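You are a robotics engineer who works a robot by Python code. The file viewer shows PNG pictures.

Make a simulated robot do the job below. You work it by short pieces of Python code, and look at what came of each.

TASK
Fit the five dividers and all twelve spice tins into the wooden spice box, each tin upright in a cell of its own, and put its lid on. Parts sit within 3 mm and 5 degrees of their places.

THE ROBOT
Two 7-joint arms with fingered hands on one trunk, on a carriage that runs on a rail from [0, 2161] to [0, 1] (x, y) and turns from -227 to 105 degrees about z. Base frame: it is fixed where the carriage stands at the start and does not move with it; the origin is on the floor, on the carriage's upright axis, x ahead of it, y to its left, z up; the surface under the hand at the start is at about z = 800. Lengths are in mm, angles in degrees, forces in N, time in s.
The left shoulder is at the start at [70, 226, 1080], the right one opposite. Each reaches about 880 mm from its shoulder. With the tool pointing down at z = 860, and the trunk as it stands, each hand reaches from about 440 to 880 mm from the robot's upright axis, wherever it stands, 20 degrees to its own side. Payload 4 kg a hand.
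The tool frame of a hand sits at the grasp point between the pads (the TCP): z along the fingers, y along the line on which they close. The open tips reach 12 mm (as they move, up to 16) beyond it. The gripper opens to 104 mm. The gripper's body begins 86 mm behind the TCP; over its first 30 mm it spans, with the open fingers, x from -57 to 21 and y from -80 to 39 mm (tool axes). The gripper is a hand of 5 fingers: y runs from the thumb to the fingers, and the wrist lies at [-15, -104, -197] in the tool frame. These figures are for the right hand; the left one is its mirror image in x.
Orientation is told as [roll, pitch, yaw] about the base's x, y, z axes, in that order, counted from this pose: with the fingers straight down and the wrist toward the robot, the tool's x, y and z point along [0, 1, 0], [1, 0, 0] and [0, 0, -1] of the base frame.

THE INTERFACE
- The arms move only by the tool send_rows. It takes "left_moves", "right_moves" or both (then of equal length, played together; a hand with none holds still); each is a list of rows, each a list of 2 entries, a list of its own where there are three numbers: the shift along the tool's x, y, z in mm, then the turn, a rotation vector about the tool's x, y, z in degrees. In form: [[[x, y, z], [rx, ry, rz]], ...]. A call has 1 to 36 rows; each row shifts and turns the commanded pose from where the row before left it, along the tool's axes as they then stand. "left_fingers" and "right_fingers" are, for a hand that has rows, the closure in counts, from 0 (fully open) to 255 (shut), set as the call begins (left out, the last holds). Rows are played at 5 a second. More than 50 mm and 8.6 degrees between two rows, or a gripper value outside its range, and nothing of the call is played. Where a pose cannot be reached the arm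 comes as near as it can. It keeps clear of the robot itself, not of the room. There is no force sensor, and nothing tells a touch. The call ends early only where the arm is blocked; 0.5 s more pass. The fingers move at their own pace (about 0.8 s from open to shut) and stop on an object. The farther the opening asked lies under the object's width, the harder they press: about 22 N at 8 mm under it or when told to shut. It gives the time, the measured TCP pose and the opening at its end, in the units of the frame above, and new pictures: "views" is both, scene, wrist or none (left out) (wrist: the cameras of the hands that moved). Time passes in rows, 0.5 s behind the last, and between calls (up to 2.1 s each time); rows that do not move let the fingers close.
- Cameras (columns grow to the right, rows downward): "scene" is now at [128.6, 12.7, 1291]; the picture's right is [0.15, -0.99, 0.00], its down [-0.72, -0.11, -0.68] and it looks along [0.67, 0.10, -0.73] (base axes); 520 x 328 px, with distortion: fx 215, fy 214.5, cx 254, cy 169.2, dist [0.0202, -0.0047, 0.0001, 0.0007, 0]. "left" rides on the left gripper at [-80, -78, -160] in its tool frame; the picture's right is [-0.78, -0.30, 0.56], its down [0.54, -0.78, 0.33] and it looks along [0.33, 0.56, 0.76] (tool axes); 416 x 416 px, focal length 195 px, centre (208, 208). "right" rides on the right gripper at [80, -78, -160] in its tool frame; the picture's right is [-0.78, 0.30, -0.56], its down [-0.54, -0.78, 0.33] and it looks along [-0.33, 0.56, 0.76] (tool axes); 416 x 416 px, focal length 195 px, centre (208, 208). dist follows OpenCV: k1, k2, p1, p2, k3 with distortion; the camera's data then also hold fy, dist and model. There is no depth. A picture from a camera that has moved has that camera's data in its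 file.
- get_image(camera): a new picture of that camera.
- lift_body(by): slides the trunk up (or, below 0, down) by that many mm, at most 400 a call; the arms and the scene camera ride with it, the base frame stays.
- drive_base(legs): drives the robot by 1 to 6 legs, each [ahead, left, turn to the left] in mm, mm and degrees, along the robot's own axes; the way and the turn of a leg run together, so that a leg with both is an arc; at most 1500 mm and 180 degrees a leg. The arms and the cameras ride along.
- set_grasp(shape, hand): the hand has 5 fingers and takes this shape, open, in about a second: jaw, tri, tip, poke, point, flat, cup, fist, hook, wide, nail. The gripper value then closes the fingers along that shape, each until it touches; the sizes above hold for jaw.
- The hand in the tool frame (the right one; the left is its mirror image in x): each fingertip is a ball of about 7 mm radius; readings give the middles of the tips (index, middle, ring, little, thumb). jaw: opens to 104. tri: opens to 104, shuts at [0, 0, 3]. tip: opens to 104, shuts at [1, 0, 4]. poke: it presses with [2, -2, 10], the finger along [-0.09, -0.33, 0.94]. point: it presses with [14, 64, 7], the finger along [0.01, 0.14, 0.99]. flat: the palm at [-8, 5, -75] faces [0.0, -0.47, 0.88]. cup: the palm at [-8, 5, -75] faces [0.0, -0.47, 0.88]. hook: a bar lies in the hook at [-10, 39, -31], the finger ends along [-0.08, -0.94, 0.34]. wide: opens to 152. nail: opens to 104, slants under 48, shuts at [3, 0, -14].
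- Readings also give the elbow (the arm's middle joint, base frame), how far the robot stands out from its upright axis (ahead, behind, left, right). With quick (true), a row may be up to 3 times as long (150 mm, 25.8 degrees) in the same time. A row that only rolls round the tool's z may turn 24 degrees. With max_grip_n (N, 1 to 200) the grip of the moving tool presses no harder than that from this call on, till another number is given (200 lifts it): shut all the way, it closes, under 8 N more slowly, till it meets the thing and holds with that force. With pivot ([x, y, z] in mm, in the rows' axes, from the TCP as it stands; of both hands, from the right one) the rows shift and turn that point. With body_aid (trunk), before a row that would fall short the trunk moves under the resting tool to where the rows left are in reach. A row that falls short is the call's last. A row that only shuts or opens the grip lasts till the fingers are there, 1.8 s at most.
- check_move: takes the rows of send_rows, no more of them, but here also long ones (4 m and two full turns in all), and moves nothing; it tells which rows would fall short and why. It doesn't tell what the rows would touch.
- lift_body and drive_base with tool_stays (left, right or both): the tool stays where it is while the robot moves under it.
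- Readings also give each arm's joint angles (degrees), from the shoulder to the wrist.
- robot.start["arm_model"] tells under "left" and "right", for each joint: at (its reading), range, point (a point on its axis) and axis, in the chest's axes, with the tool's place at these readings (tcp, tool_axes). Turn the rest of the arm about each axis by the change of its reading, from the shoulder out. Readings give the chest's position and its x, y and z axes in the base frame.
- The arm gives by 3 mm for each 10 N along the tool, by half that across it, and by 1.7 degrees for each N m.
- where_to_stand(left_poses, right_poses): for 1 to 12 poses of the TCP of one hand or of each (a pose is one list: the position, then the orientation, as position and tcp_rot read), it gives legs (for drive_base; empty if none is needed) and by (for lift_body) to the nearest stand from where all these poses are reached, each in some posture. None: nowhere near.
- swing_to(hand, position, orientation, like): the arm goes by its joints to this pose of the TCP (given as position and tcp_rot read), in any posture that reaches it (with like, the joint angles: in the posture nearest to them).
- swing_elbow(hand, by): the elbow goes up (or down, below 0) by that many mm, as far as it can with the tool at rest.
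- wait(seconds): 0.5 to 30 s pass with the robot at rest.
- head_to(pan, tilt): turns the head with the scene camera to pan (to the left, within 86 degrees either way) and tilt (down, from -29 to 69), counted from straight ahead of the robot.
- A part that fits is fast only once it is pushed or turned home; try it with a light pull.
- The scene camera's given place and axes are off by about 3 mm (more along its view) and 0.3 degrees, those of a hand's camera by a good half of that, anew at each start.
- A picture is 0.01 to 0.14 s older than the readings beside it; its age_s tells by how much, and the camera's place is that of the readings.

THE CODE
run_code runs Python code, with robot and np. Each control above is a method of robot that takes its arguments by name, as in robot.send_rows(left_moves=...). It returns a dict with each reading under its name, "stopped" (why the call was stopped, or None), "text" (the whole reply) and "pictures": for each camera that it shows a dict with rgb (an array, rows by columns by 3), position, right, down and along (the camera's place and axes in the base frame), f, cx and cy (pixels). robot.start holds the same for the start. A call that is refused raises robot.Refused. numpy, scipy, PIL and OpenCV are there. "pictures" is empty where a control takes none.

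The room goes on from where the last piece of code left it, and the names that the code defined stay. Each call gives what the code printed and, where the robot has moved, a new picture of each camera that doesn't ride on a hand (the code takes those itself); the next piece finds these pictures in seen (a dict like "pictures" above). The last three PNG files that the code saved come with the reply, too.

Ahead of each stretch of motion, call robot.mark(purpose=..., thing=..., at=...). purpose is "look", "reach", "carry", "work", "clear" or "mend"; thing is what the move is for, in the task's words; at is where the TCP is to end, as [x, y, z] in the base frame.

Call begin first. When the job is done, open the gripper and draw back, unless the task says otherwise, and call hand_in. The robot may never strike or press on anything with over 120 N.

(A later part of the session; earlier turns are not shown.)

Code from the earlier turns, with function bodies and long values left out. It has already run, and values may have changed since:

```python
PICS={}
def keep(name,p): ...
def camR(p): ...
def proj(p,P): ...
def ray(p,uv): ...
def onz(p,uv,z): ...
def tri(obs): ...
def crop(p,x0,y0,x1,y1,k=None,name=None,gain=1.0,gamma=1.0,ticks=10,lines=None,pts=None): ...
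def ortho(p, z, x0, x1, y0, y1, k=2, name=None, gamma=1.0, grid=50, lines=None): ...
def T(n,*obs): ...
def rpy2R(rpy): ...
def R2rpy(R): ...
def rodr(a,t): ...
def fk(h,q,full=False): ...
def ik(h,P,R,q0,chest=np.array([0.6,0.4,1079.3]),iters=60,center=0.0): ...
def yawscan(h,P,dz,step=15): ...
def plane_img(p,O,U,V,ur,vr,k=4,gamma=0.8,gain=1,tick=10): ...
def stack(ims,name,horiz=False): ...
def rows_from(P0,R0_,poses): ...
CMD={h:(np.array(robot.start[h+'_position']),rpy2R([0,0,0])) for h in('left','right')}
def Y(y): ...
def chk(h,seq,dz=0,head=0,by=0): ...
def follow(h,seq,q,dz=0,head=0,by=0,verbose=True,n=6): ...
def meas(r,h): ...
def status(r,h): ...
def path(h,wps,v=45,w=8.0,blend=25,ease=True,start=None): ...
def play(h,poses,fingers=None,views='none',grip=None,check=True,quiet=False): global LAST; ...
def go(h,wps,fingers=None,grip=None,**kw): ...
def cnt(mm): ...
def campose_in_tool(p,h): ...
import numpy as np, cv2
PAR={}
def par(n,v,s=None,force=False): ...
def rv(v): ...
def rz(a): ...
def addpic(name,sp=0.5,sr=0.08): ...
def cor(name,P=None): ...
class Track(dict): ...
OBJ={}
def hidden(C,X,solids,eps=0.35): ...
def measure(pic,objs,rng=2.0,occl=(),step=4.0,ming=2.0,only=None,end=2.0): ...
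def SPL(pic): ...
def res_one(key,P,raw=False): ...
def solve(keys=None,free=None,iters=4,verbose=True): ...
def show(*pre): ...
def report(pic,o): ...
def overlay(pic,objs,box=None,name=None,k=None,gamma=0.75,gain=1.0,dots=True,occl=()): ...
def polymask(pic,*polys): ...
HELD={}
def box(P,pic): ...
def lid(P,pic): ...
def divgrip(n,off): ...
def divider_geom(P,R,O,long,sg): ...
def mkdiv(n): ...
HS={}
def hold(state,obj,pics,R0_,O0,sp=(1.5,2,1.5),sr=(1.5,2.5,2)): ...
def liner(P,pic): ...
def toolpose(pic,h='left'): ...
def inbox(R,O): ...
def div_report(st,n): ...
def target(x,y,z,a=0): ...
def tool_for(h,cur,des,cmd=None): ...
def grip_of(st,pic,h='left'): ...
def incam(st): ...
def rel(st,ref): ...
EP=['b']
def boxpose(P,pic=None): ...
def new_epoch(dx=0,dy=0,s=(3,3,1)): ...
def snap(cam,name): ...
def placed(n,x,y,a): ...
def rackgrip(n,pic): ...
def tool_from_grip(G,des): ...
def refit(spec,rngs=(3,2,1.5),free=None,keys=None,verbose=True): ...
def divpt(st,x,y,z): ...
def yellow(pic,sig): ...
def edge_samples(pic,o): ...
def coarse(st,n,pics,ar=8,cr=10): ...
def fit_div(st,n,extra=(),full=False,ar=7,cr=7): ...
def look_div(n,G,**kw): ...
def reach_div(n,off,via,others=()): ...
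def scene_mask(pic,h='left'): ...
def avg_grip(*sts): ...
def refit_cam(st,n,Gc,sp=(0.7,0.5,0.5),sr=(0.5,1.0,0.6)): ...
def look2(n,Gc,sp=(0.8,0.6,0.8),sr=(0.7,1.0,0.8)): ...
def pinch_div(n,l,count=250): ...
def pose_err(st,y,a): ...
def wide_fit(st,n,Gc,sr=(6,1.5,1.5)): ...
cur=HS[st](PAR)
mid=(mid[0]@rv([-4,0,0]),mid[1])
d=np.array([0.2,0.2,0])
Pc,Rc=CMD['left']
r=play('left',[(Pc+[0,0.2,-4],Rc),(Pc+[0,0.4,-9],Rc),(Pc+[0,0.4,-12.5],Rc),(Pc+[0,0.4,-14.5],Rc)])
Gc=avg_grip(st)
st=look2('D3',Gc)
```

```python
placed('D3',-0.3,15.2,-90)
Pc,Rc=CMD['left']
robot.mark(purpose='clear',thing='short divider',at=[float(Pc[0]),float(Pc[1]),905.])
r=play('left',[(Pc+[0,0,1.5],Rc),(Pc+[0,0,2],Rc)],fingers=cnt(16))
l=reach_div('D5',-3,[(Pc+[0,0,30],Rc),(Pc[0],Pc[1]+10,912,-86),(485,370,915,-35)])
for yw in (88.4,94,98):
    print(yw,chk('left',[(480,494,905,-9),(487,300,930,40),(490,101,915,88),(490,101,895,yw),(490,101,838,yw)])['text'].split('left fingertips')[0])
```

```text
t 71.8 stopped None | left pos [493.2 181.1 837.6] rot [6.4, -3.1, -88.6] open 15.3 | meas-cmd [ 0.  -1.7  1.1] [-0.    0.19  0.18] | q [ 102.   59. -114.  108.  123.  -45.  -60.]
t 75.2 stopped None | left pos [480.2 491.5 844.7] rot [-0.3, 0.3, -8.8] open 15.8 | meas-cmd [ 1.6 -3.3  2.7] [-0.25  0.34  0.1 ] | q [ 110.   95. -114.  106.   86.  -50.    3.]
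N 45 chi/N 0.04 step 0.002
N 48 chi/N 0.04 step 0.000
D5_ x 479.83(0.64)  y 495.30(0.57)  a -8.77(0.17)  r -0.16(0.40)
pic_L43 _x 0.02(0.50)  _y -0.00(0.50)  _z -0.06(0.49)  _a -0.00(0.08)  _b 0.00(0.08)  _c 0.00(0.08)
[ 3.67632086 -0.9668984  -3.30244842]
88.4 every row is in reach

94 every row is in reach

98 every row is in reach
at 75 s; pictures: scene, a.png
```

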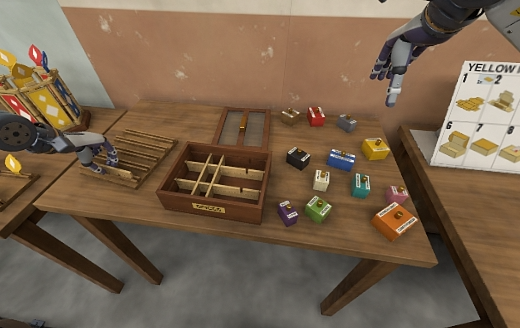

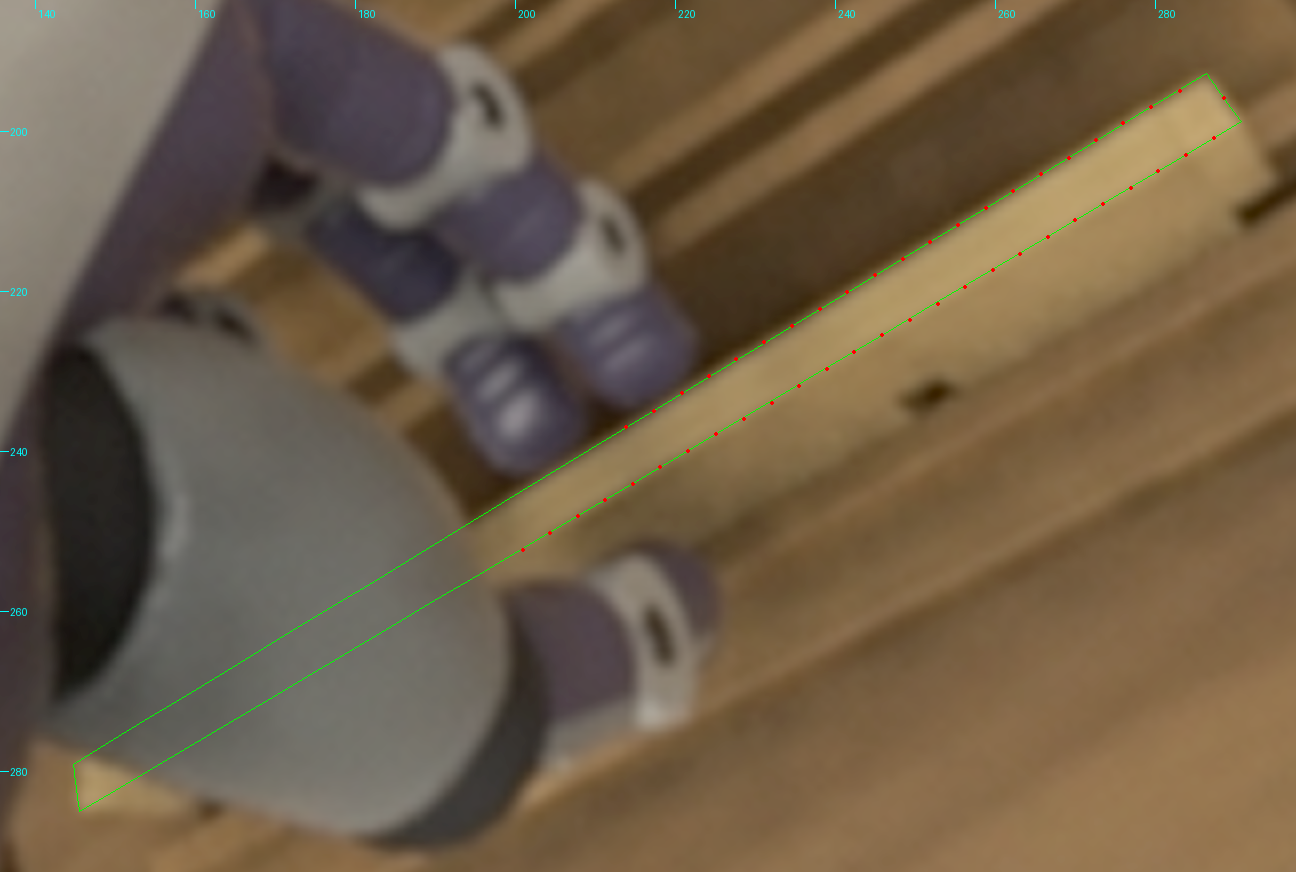

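```python
G=pinch_div('D5',l)
Pd,Rd_=tool_from_grip(G,target(0,-65.6,915,90)); print(Pd,R2rpy(Rd_))
robot.mark(purpose='carry',thing='last short divider',at=[float(Pd[0]),float(Pd[1]),840.])
P=CMD['left'][0]
r=go('left',[(P[0],P[1],867,-9.),(P[0],P[1],905,-9.),(487,330,930,30),(Pd[0],Pd[1],925,88.4),(Pd,Rd_)],v=[14,30,45,45,20])
new_epoch(s=(1,1,0.3))
st=look_div('D5',G,full=True); print(r['left_fingertips'])
show(EP[-1]+'_','inD1','inD4','inD2','inD3','n_')
overlay('L'+st,['D5','D3','D2','D4','D1','box','liner'],name='a.png',gain=1.2);overlay('S'+st,['D5','box'],box=(150,125,280,215),name='b.png',gain=1.2)
```

```text
t 76.1 stopped None | left pos [479.4 493.5 841.1] rot [-0.3, 0.1, -8.8] open 5.8 | meas-cmd [ 1.3 -1.3  2.1] [-0.28  0.14  0.1 ] | q [ 110.   95. -114.  106.   86.  -49.    3.]
[[-9.3, 7.8, 4.1], [8.8, 8.7, 3.3], [25.0, -6.6, -55.9], [36.0, -7.4, -63.0], [-0.2, -10.6, 1.9]]
[ 1.80340115  0.13483737 -6.89795464]
[488.14468268  99.60875877 908.11182829] [-0.3         0.1        88.42423159]
t 80.2 stopped None | left pos [490.2  99.5 910.5] rot [-0.3, 0.3, 88.6] open 3.7 | meas-cmd [ 2.1 -0.1  2.4] [-0.2   0.01  0.18] | q [ 118.   11. -120.   98.  106. -100.  164.]
coarse [14.54  2.   -0.25  0.  ]
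N 25291 chi/N 0.15 step 0.405
N 25293 chi/N 0.15 step 0.057
45 top centre [  1.01 -67.85 918.18] rpy [ 0.91  2.12 89.25] tab bottoms [-83.35 -67.35 901.53] [ 84.78 -69.66 898.85]
h45_ x -0.53(0.52)  y 0.75(0.43)  z 0.79(0.74)  a 0.93(0.52)  b 1.91(0.29)  c -0.99(0.26)
pic_L45_ x -0.10(0.40)  y -0.91(0.40)  z 0.23(0.22)  a 0.08(0.05)  b 0.00(0.06)  c 0.08(0.07)
[[-8.4, 6.2, 4.0], [8.8, 7.9, 3.0], [24.7, -4.6, -62.8], [36.6, -6.4, -68.7], [-0.7, -10.1, 3.4]]
b4_ x 488.49(0.42)  y 167.06(0.42)  a -1.59(0.08)
inD1 _x 40.01(0.03)  _y -1.00(0.06)  _z 0.44(0.06)  _a -0.06(0.01)  _r 0.03(0.06)  _t 0.26(0.04)
inD4 _x -27.78(0.03)  _y -0.23(0.06)  _z 0.25(0.05)  _a 179.88(0.02)  _r 0.21(0.06)  _t 0.03(0.04)
inD2 _x -0.22(0.23)  _y 53.06(0.06)  _z 1.00(0.18)  _a 90.05(0.04)  _r -0.31(0.08)  _t 0.24(0.15)
inD3 _x -0.30(0.40)  _y 15.23(0.51)  _z 0.68(0.76)  _a -90.00(0.14)  _r 0.34(0.34)  _t 0.01(0.25)
n_ 1 54.03(0.06)  2 15.78(0.06)  3 -65.64(0.08)
at 80 s; pictures: scene, a.png, b.png
```

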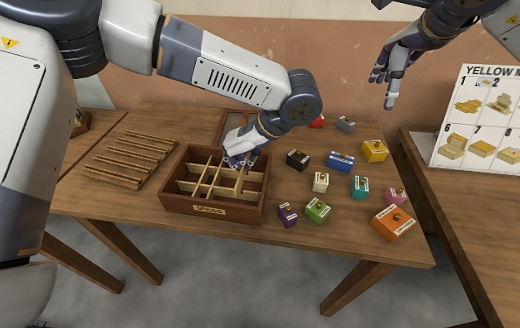

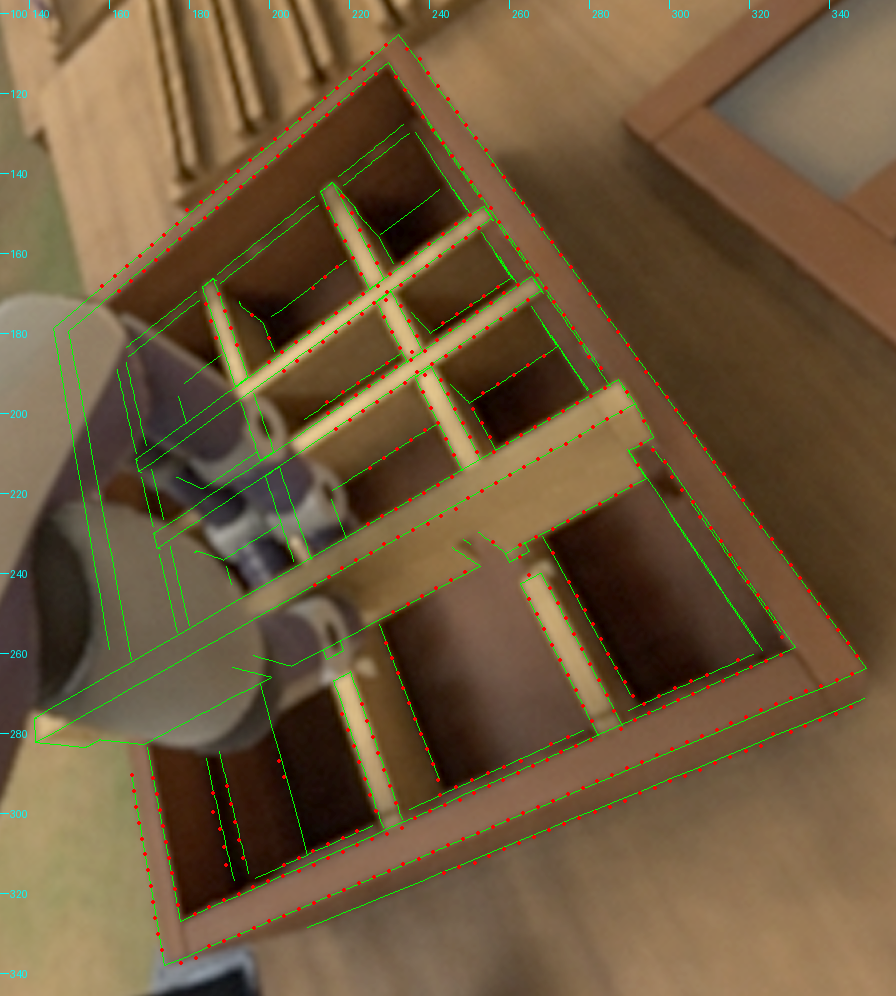

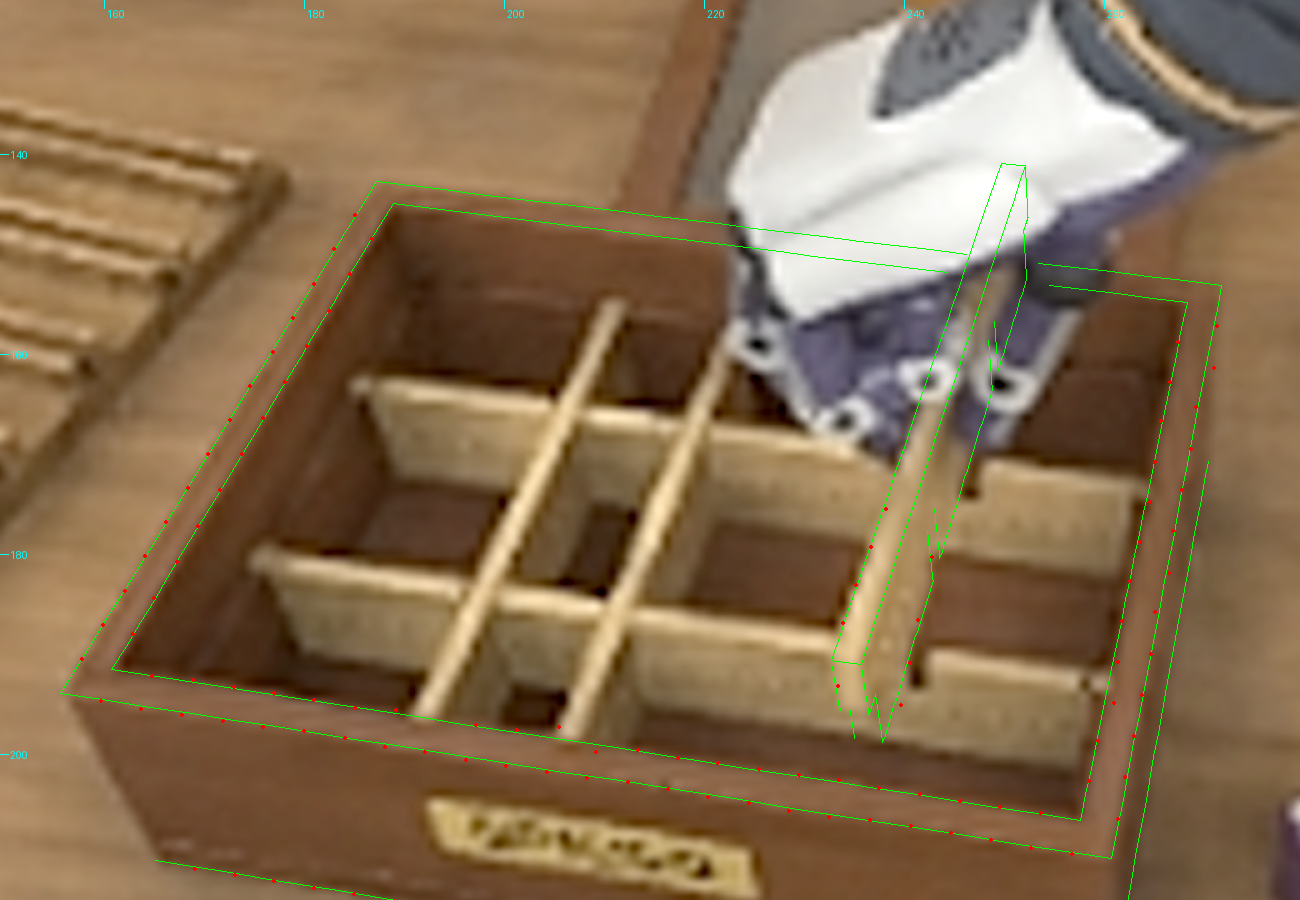

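```python
YT=-65.8
tp=tool_for('left',HS[st](PAR),target(0,YT,898,90))
r=go('left',[tp],v=12,w=3)
st=look2('D5',avg_grip(st)); print(r['left_fingertips'])
ex_,ey_,e=pose_err(st,YT,90)
if abs(ex_)<2 and abs(ey_)<2 and np.abs(e).max()<1.5:
    cur=HS[st](PAR); T_=lambda z:tool_for('left',cur,target(0,YT,z,90))
    r=play('left',path('left',[T_(896.5),T_(888),T_(869)],v=[3,4.5,6.5],ease=False))
    Gc=avg_grip(st); st=look2('D5',Gc); print(r['left_fingertips'])
stack([overlay('L'+st,['D5','D3','D2','D4','D1','box'],box=(180,170,320,290),k=6,gain=1.3),overlay('S'+st,['D5','box'],box=(200,150,280,210),k=8,gain=1.2)],'a.png')
```

```text
t 81.3 stopped None | left pos [486.4 100.3 889.9] rot [-1.4, -2.1, 89.3] open 3.7 | meas-cmd [-1.  -1.8  1.9] [ 0.09 -0.16  0.08] | q [ 117.    9. -121.   98.  105. -100.  167.]
46 top centre [ -1.14 -66.1  897.01] rpy [ 0.82 -0.49 89.25] tab bottoms [-85.47 -64.84 880.21] [ 82.68 -67.03 877.8 ]
h46_ x 0.06(0.26)  y 0.03(0.12)  z -0.14(0.52)  a 0.70(0.41)  b -0.13(0.25)  c -0.59(0.20)
L46 D5 top0+1:-0.08/18 top0-1:0.04/23 ea0:0.12/1 bot0-1:-0.12/8 va0-1:-0.16/1 vb0-1:0.01/1 bot1-1:0.33/4 tv-1-1:-0.06/1 tb-1-1:0.04/1
S46 D5 top0+1:-0.06/4 va2-1:-0.07/1 tv+1+1:0.02/1
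pic_L46_ x -0.94(0.19)  y -0.09(0.13)  z -0.09(0.18)  a 0.12(0.04)  b 0.02(0.05)  c 0.00(0.03)
[[-8.4, 6.2, 4.0], [8.8, 7.9, 3.0], [25.2, -5.3, -63.8], [36.6, -6.4, -68.7], [-0.7, -10.1, 3.4]]
t 82.9 stopped None | left pos [489.  102.3 861.8] rot [-2.2, -1.4, 90.2] open 3.7 | meas-cmd [0.4 0.  1.8] [-0.09 -0.15  0.21] | q [ 114.    9. -123.   99.  103.  -97.  169.]
47 top centre [ 5.8000e-01 -6.4610e+01  8.7002e+02] rpy [-2.400e-01 -1.000e-02  9.027e+01] tab bottoms [-83.43 -65.   851.67] [ 84.74 -64.21 852.37]
h47_ x 0.33(0.39)  y -0.33(0.34)  z 0.24(0.70)  a -0.08(0.59)  b -0.10(0.92)  c 0.22(0.43)
L47 D5 top0+1:0.01/7 top0-1:-0.41/13 bot0-1:-1.40/1 va0-1:-0.04/1 vb0-1:0.95/1
S47 D5 top0+1:-0.67/2
pic_L47_ x -0.19(0.16)  y 0.02(0.11)  z -0.13(0.16)  a 0.05(0.03)  b 0.01(0.05)  c -0.01(0.02)
[[-8.4, 6.2, 4.0], [8.8, 7.9, 3.0], [25.2, -5.3, -63.8], [36.6, -6.4, -68.7], [-0.7, -10.1, 3.4]]
at 83 s; pictures: scene, a.png
```

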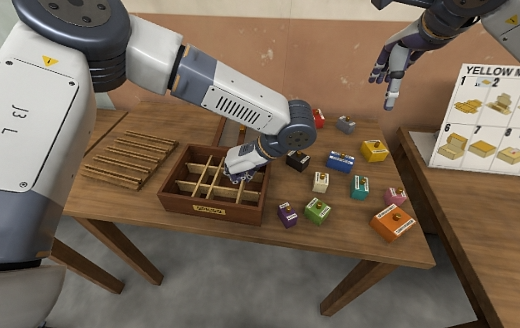

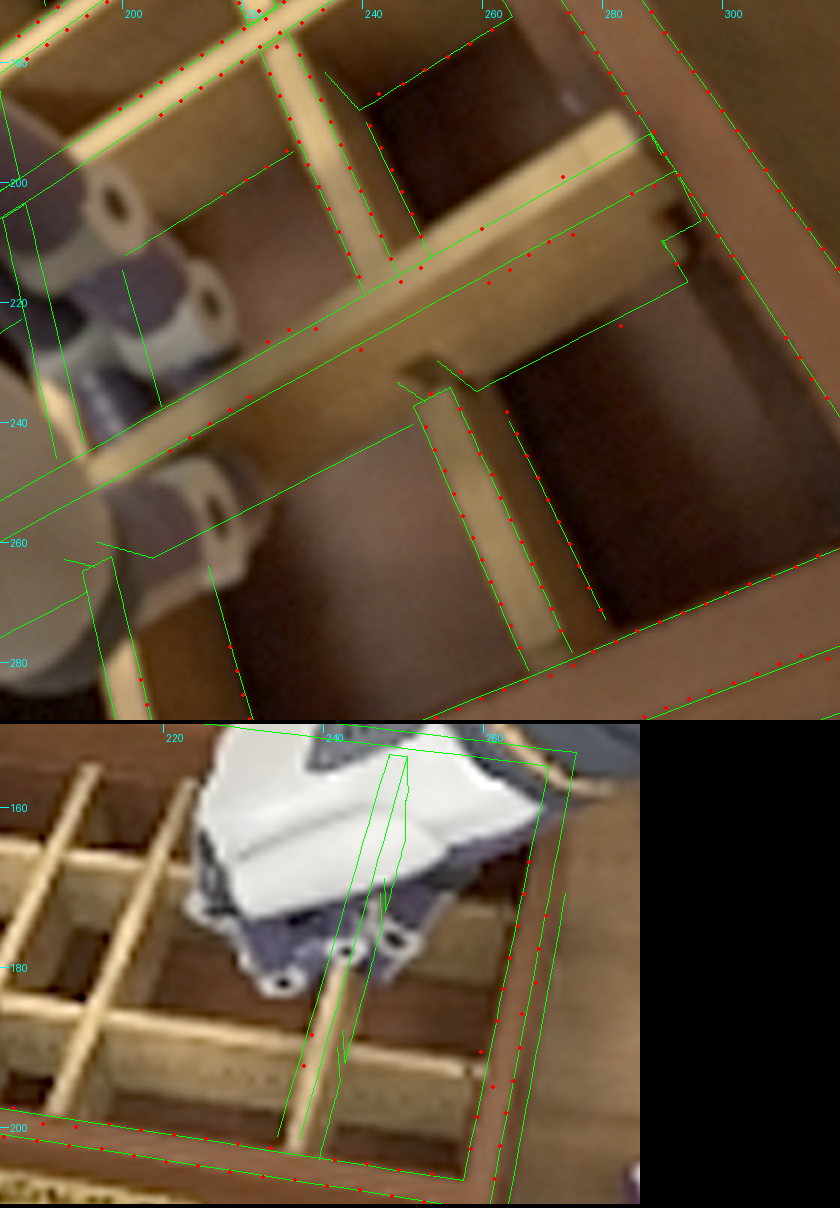

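```python
wide_fit(st,'D5',Gc)
stack([overlay('L'+st,['D5','D3','D2','D4','D1','box'],box=(180,170,320,290),k=6,gain=1.3),overlay('S'+st,['D5','box'],box=(200,150,280,210),k=8,gain=1.2)],'a.png')
```

```text
(np.float64(11.797945625376109), np.float64(-3.0), np.float64(0.75), 1.5)
47 top centre [ -1.1  -65.16 869.81] rpy [-7.2   1.03 90.62] tab bottoms [-82.26 -66.55 841.42] [ 84.58 -64.36 862.49]
h47_ x -0.22(0.46)  y 1.35(0.12)  z 0.04(0.84)  a -7.04(0.80)  b 0.91(0.41)  c 0.63(0.44)
L47 D5 top0+1:-0.02/17 top0-1:-0.00/23 ea0:0.05/1 bot0-1:0.01/9 vb0-1:-0.05/1 tv-1+1:-1.01/1 tb-1-1:-0.01/1
S47 D5 top0+1:0.12/4
at 83 s; pictures: a.png
```

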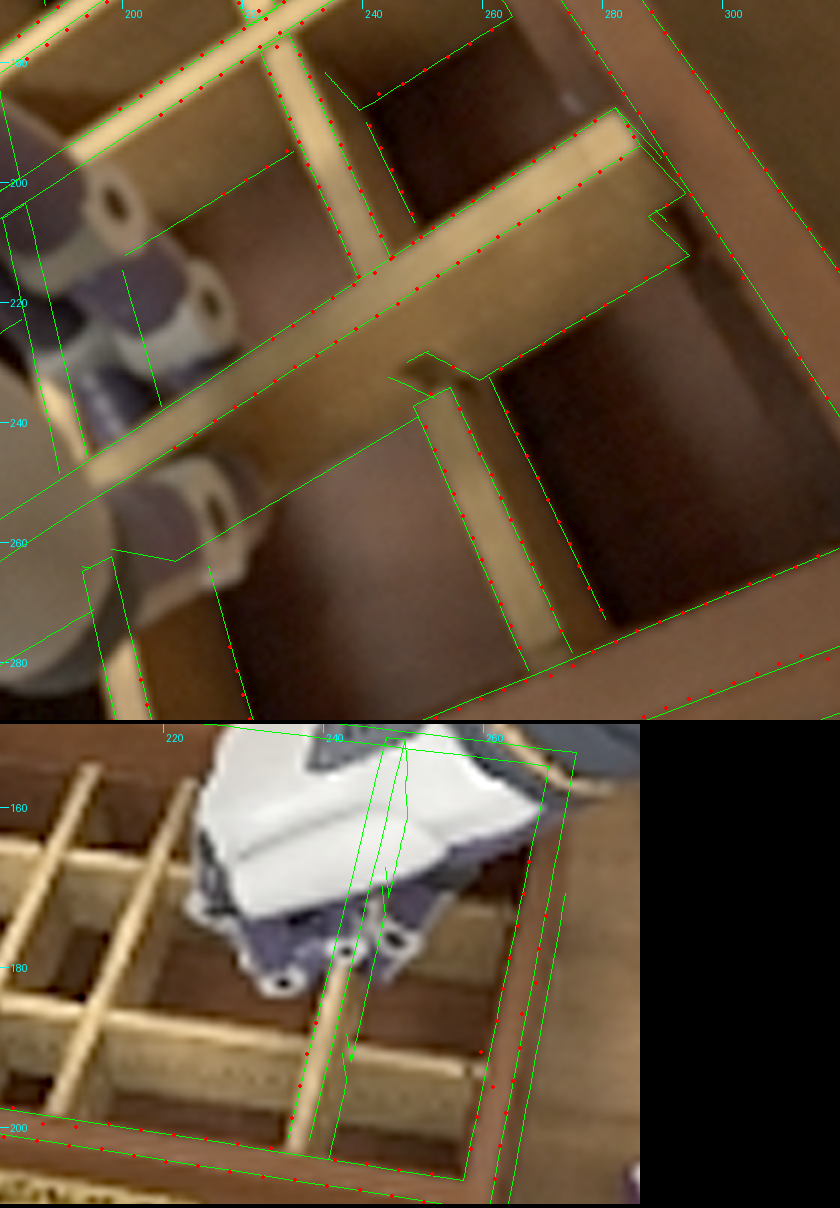

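```python
robot.mark(purpose='mend',thing='last short divider',at=[float(x) for x in CMD['left'][0]])
cur=HS[st](PAR)
def tgt(x,y,z,a,roll=0,tilt=0):
    R,O=target(x,y,z,a); return R@rv([roll,tilt,0]),O
r=play('left',[tool_for('left',cur,tgt(-1.2,YT,873.5,90.1,-4.5,0.5)),tool_for('left',cur,tgt(-0.6,YT,873,90.1,-1.5,0.5)),tool_for('left',cur,tgt(-0.3,YT,869,90.1,0,0.5))])
Gc=avg_grip(st); st=look2('D5',Gc); wide_fit(st,'D5',Gc,sr=(3,1,0.8)); print(r['left_fingertips'])
stack([overlay('L'+st,['D5','D3','D2','D4','D1','box'],box=(180,170,320,290),k=6,gain=1.3),overlay('S'+st,['D5','box'],box=(200,150,280,210),k=8,gain=1.2)],'a.png')
```

```text
t 83.8 stopped None | left pos [489.5 100.8 860.5] rot [5.1, -2.1, 89.2] open 3.7 | meas-cmd [ 1.4 -0.9  1.6] [-0.02 -0.04  0.06] | q [ 112.    8. -123.   93.  106. -100.  162.]
48 top centre [-1.3000e-01 -6.6060e+01  8.6791e+02] rpy [ 0.18  0.27 89.45] tab bottoms [-84.27 -65.33 850.17] [ 83.9  -66.95 849.65]
h48_ x 0.10(0.35)  y 0.16(0.18)  z -0.40(0.61)  a 0.06(0.54)  b -0.28(0.28)  c -0.65(0.31)
L48 D5 top0+1:-0.07/16 top0-1:0.02/23 ea0:-0.09/1 bot0-1:-0.07/9 vb0-1:0.51/1 bot1-1:0.04/1 tb-1-1:0.07/1
S48 D5 top0+1:0.02/4
pic_L48_ x -0.56(0.13)  y 0.01(0.10)  z 0.73(0.17)  a 0.10(0.03)  b -0.01(0.04)  c 0.07(0.02)
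(np.float64(12.721073406467234), np.float64(1.0), np.float64(0.0), 0)
48 top centre [-1.7000e-01 -6.5740e+01  8.6742e+02] rpy [ 0.16  0.29 89.4 ] tab bottoms [-84.3  -64.95 849.65] [ 83.86 -66.72 849.19]
h48_ x 0.42(0.49)  y 0.20(0.20)  z -0.88(0.87)  a 0.04(0.79)  b -0.26(0.33)  c -0.70(0.42)
L48 D5 top0+1:-0.05/16 top0-1:0.02/23 ea0:-0.08/1 bot0-1:-0.12/9 vb0-1:0.37/1 bot1-1:0.09/2 tb-1-1:0.06/1
S48 D5 top0+1:-0.08/4
[[-8.4, 6.2, 4.0], [8.8, 7.9, 3.0], [25.2, -5.3, -63.8], [36.6, -6.4, -68.7], [-0.7, -10.1, 3.4]]
at 84 s; pictures: scene, a.png
```

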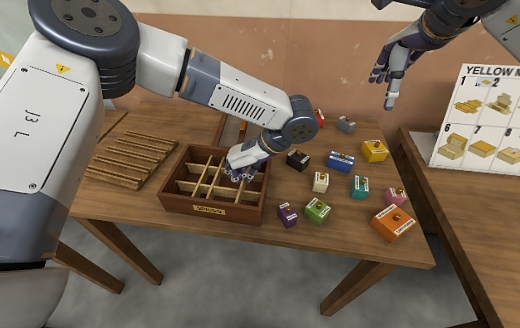

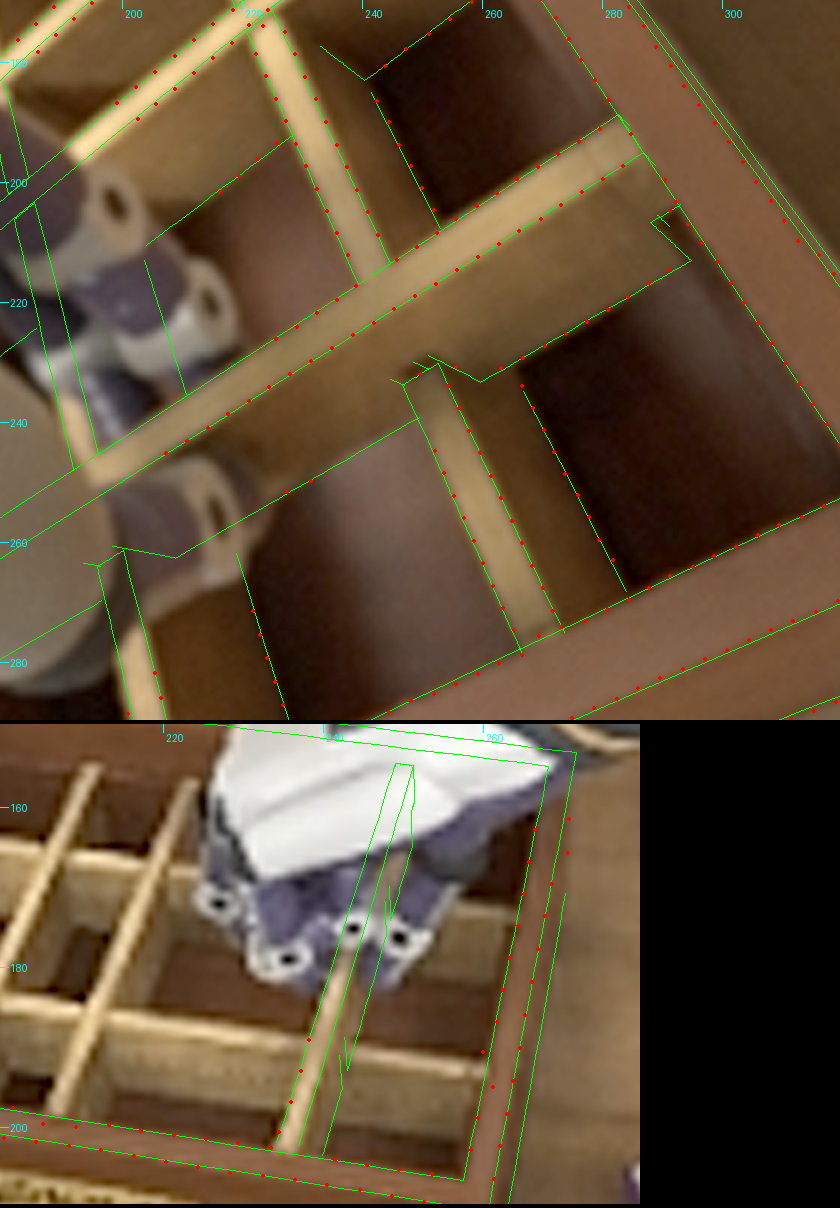

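```python
robot.mark(purpose='carry',thing='last short divider',at=[488.,101.,838.])
Pc,Rc=CMD['left']; d=np.array([0.,0.15,0]); R1=rz(0.4)@Rc
r=play('left',[(Pc+d+[0,0,-1.5],R1),(Pc+d+[0,0,-4],R1),(Pc+d+[0,0,-6.5],R1),(Pc+d+[0,0,-8.5],R1)])
Gc=avg_grip(st); st=look2('D5',Gc); wide_fit(st,'D5',Gc,sr=(3,1,0.6)); print(r['left_fingertips'])
stack([overlay('L'+st,['D5','D3','D2','D4','D1','box'],box=(180,170,320,290),k=6,gain=1.3),overlay('S'+st,['D5','box'],box=(200,150,280,210),k=8,gain=1.2)],'a.png')
```

```text
t 84.8 stopped None | left pos [487.9  99.9 852.2] rot [5.1, -2.1, 89.8] open 3.7 | meas-cmd [-0.2 -1.9  1.8] [-0.02 -0.04  0.26] | q [ 111.    8. -123.   93.  106. -100.  162.]
49 top centre [ 1.0000e-02 -6.5950e+01  8.5899e+02] rpy [ 0.    0.19 90.03] tab bottoms [-84.07 -66.04 841.  ] [ 84.1  -65.97 840.99]
h49_ x 0.19(0.35)  y -0.28(0.54)  z -0.01(0.64)  a -0.01(0.57)  b -0.11(0.29)  c 0.08(0.33)
L49 D5 top0+1:-0.10/17 top0-1:0.03/23 bot0-1:0.06/8 vb0-1:1.09/1 bot1-1:-0.08/1
S49 D5 top0+1:-0.08/3
pic_L49_ x -0.02(0.12)  y 0.47(0.09)  z -0.72(0.16)  a 0.05(0.03)  b -0.02(0.04)  c -0.07(0.02)
(np.float64(11.175478923460195), np.float64(5.0), np.float64(1.5), 1.5)
49 top centre [  0.92 -65.93 858.98] rpy [5.000e-02 2.000e-01 9.003e+01] tab bottoms [-83.18 -66.04 841.04] [ 84.99 -65.94 840.91]
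h49_ x 0.21(0.53)  y -1.18(0.85)  z -0.03(1.00)  a 0.04(0.84)  b -0.10(0.35)  c 0.09(0.45)
L49 D5 top0+1:-0.07/17 top0-1:0.01/24 bot0-1:0.03/8 vb0-1:0.41/1 bot1-1:-0.23/1
S49 D5 top0+1:-0.09/3
[[-8.4, 6.2, 4.0], [8.8, 7.9, 3.0], [25.2, -5.3, -63.8], [36.6, -6.4, -68.7], [-0.2, -8.4, 2.7]]
at 85 s; pictures: scene, a.png
```

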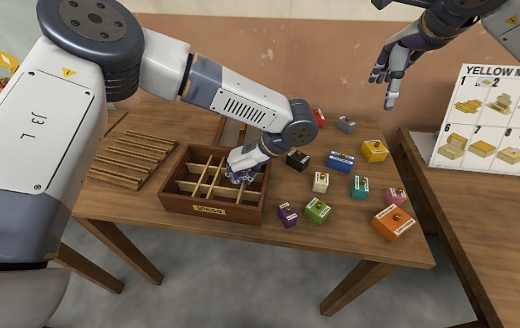

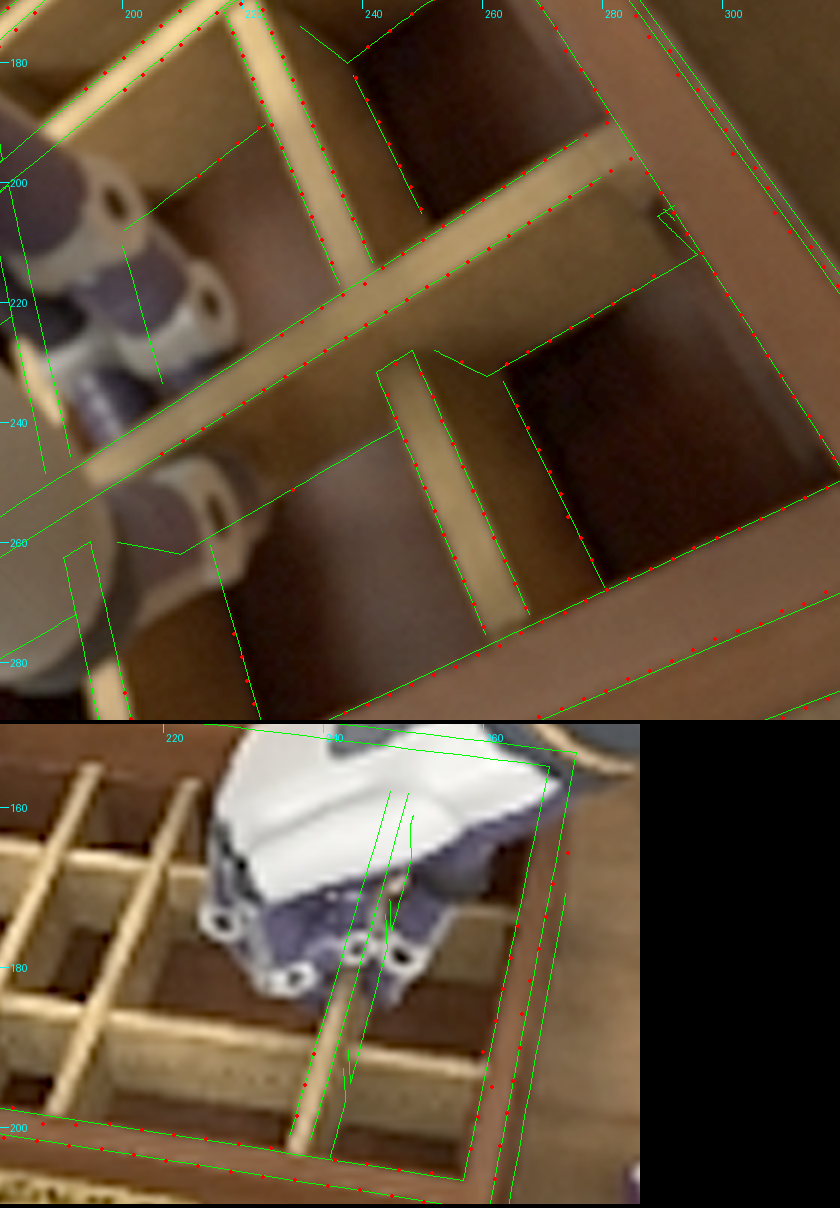

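```python
Pc,Rc=CMD['left']
r=play('left',[(Pc+[0,0.2,-4],Rc),(Pc+[0,0.3,-9],Rc),(Pc+[0,0.3,-12.5],Rc),(Pc+[0,0.3,-14.5],Rc)])
Gc=avg_grip('48'); st=look2('D5',Gc); print(r['left_fingertips'])
stack([overlay('L'+st,['D5','D3','D2','D4','D1','box'],box=(180,170,320,290),k=6,gain=1.3),crop(PICS['L'+st],180,170,320,290,k=6,gain=1.3,gamma=0.7)],'a.png')
```

```text
t 85.8 stopped None | left pos [488.5 101.3 838.1] rot [5.0, -2.1, 89.8] open 4.2 | meas-cmd [ 0.4 -0.8  2.2] [-0.02 -0.14  0.25] | q [ 110.    8. -124.   93.  104.  -99.  163.]
50 top centre [-1.4000e-01 -6.4950e+01  8.4653e+02] rpy [-1.200e-01  3.000e-02  9.016e+01] tab bottoms [-84.18 -65.2  828.35] [ 83.99 -64.73 828.71]
h50_ x 0.11(0.36)  y 0.00(0.60)  z 0.27(0.65)  a -0.12(0.58)  b -0.25(0.35)  c 0.23(0.34)
L50 D5 top0+1:0.07/16 top0-1:-0.03/22 bot0-1:0.01/9
S50 D5 top0+1:-0.12/2
pic_L50_ x -0.81(0.10)  y -0.51(0.08)  z 0.34(0.15)  a 0.03(0.03)  b -0.02(0.04)  c -0.03(0.02)
[[-8.4, 6.2, 4.0], [8.8, 7.9, 3.0], [25.2, -5.3, -63.8], [36.6, -6.4, -68.7], [-0.1, -9.8, 3.0]]
at 86 s; pictures: scene, a.png
```

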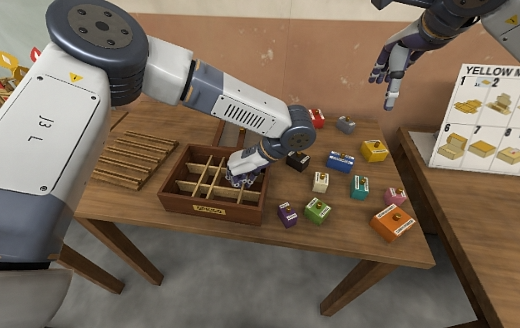

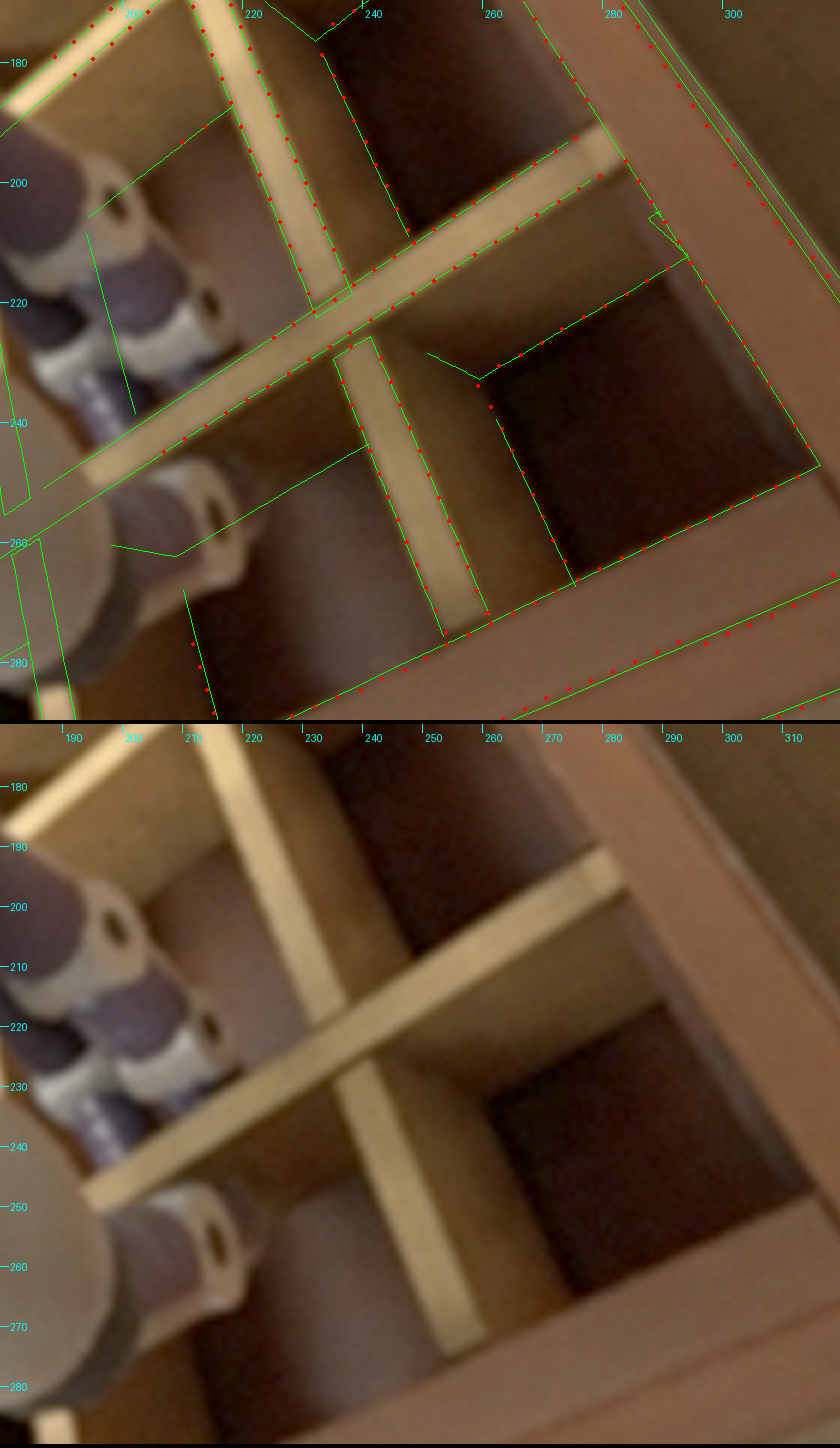

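```python
placed('D5',-0.2,-65.4,90)
stack([crop(PICS['R0'],40,190,220,340,k=5,gamma=0.8),crop(PICS['R0'],0,310,200,416,k=5,gamma=0.8)],'a.png')
stack([crop(PICS['L5'],305,75,395,150,k=9,gamma=0.8),crop(PICS['L37'],130,85,260,175,k=7,gamma=0.8)],'b.png')
```

```text
at 86 s; pictures: a.png, b.png
```

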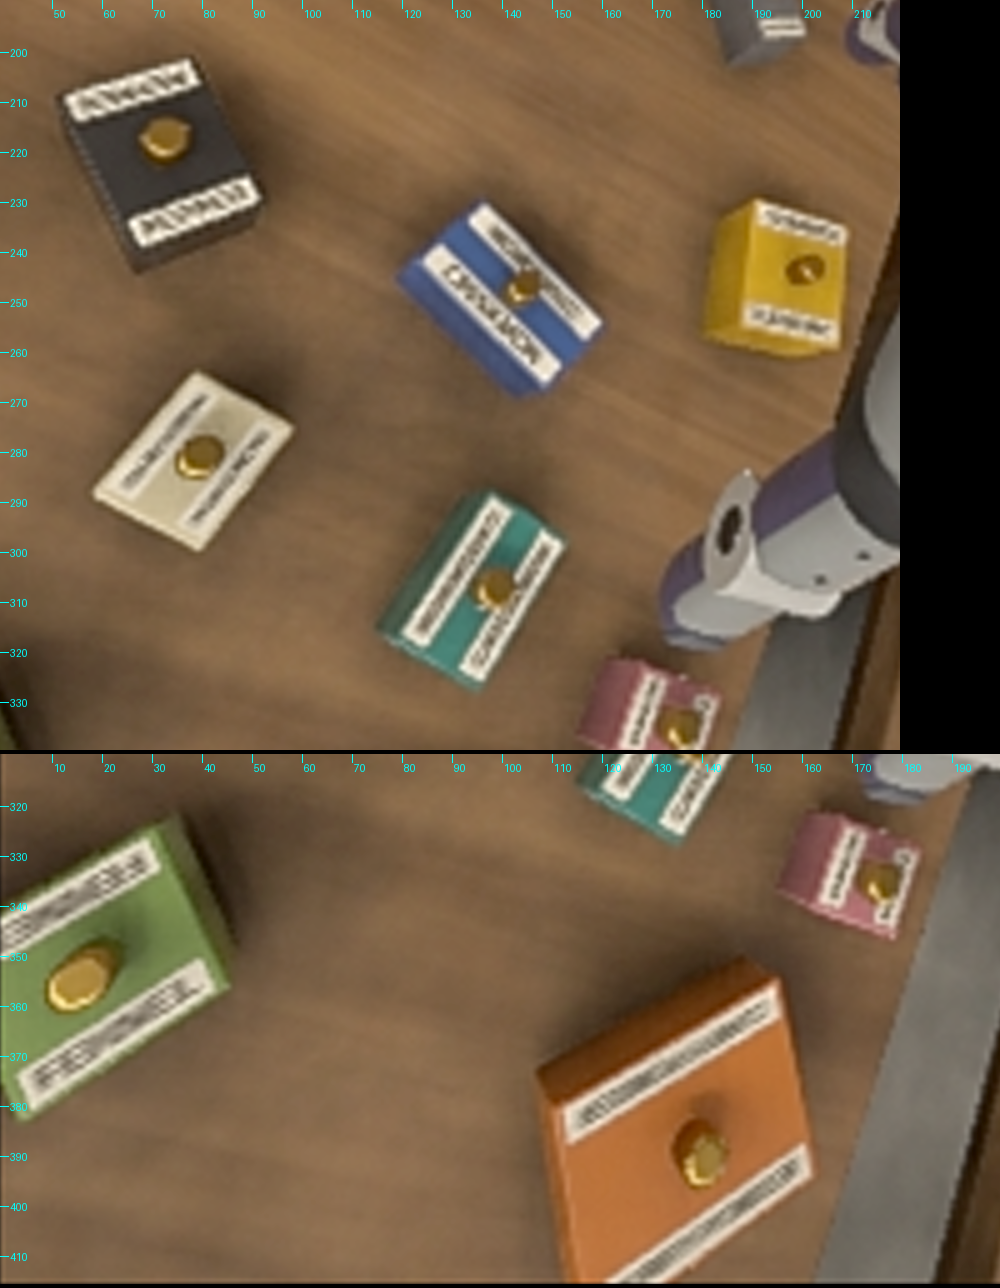

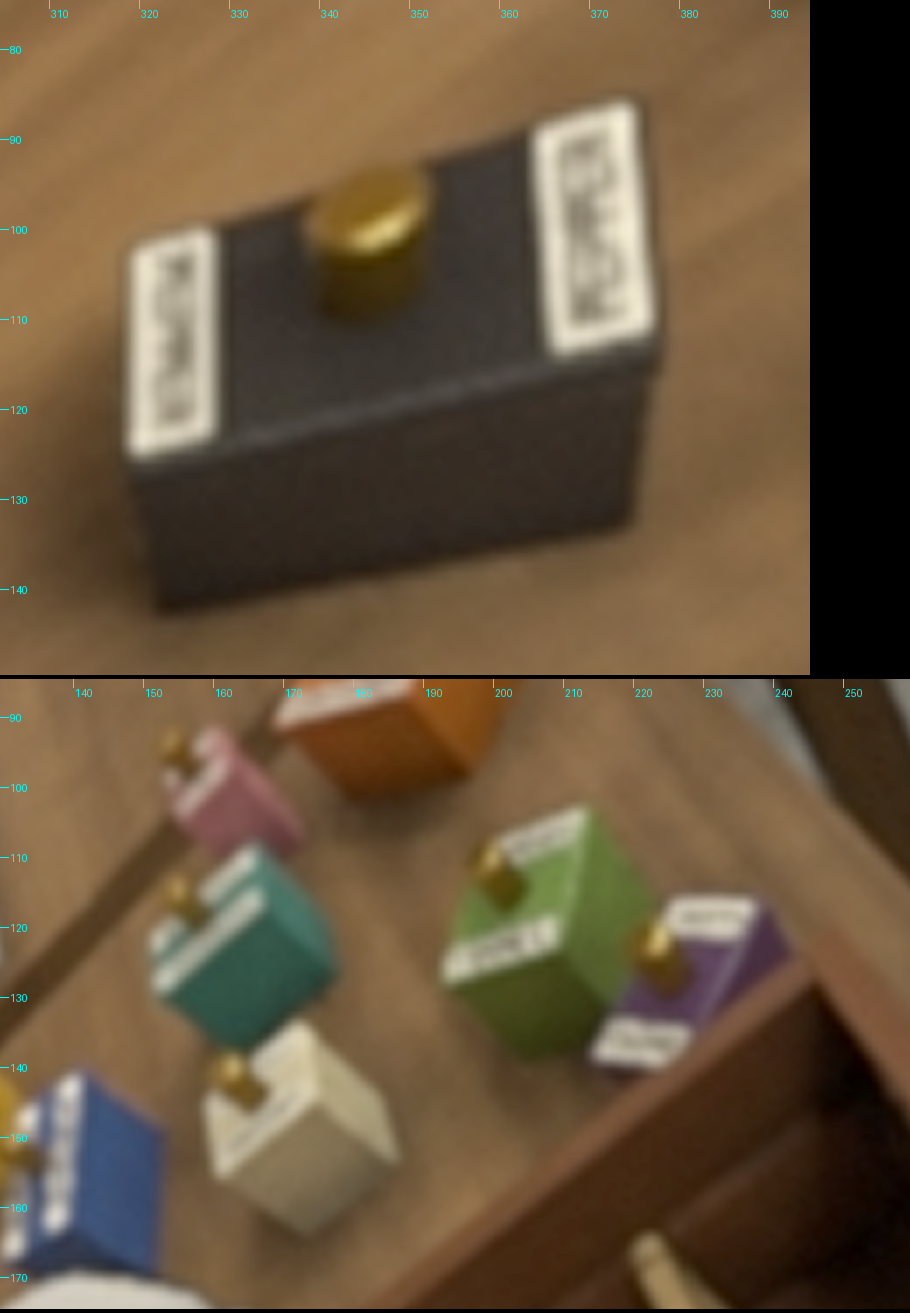

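```python
# name: x,y, yaw of local x (across labels), a (across labels), b (along labels), row, col
TIN={'brown':(845,-9,-37,46,52,0,0),'purple':(421,-22,35,46,28,0,1),'red':(864,-104,-79,46,71,0,2),'green':(441,-95,-41,46,40,0,3),
'yellow':(702,-284,15,58,52,1,0),'grey':(836,-213,40,58,28,1,1),'orange':(438,-269,40,58,71,1,2),'black':(619,-43,52,58,40,1,3),
'teal':(537,-213,83,34,52,2,0),'pink':(518,-299,90,34,28,2,1),'blue':(634,-173,-16,34,71,2,2),'cream':(540,-108,85,34,40,2,3)}
for n,v,s in [('t_h',39,3),('t_kr',6,1),('t_kh',14,3),('t_lm',1.5,1),('t_le',1.5,1),('t_lw',9.5,2),('t_zt',800,2)]: par(n,v,s)
def tinpose(P,pic,n):
    if (pic,n) in HELD: return HELD[(pic,n)](P,pic)
    return rz(P[n+'_a']),np.array([P[n+'_x'],P[n+'_y'],P['t_zt']+P['t_h']])
def mktin(n):
    def f(P,pic):
        R,O=tinpose(P,pic,n); w=lambda x,y,z:O+R@np.array([x,y,z]); ex,ey,ez=R.T
        a,b,h,lm,le,lw=P[n+'_A']/2,P[n+'_B']/2,P['t_h'],P['t_lm'],P['t_le'],P['t_lw']; E={}; C=PICS[pic]['position']-O; c=R.T@C
        sc=PICS[pic]['cam']=='scene'; pale=n=='cream'
        for s in(1,-1):
            if pale or sc:
                if s*c[0]<a or pale: E['tx%+d'%s]=(w(s*a,-b,0),w(s*a,b,0),dict(s=1.5))
            if not pale and not sc:
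                E['lo%+d'%s]=(w(s*(a-lm),-b+le,0),w(s*(a-lm),b-le,0),dict(bright=-s*ex))
                E['li%+d'%s]=(w(s*(a-lm-lw),-b+le,0),w(s*(a-lm-lw),b-le,0),dict(bright=s*ex))
                for e in(1,-1): E['le%+d%+d'%(s,e)]=(w(s*(a-lm),e*(b-le),0),w(s*(a-lm-lw),e*(b-le),0),dict(bright=-e*ey))
            u=a if pale else a-lm-lw
            E['ty%+d'%s]=(w(-u,s*b,0),w(u,s*b,0),dict(s=1.2) if s*c[1]<b else dict(s=2,clear=[-h*ez],minpx=4))
            if s*c[0]>a: E['bx%+d'%s]=(w(s*a,-b,-h),w(s*a,b,-h),dict(s=1.5,clear=[h*ez],minpx=3))
            if s*c[1]>b: E['by%+d'%s]=(w(-a,s*b,-h),w(a,s*b,-h),dict(s=1.5,clear=[h*ez],minpx=3))
            for e in(1,-1):
                if (s*c[0]>a)!=(e*c[1]>b): E['v%+d%+d'%(s,e)]=(w(s*a,e*b,-h),w(s*a,e*b,0),{})
        kr,kh=P['t_kr'],P['t_kh']
        return E,[(R,w(0,0,-h/2),[a,b,h/2]),(R,w(0,0,kh/2),[kr+1,kr+1,kh/2+1])]
    return f
for n,(x,y,a,A,B,_,_) in TIN.items():
    par(n+'_x',x,6);par(n+'_y',y,6);par(n+'_a',a,6);par(n+'_A',A,3);par(n+'_B',B,3); OBJ[n]=mktin(n)
TN=list(TIN)
RH_open=[(416-x,y) for x,y in [(0,250),(25,250),(140,168),(165,172),(208,190),(205,208),(175,220),(158,225),(190,245),(207,272),(235,287),(246,315),(235,324),(205,315),(165,295),(142,282),(120,322),(95,350),(85,416),(0,416)]]
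polymask('R0',RH_open)
overlay('R0',TN,box=(0,110,220,416),name='a.png',k=4,dots=False);overlay('S1',TN,box=(270,100,425,250),name='b.png',dots=False)
```

```text
at 86 s; pictures: a.png, b.png
```

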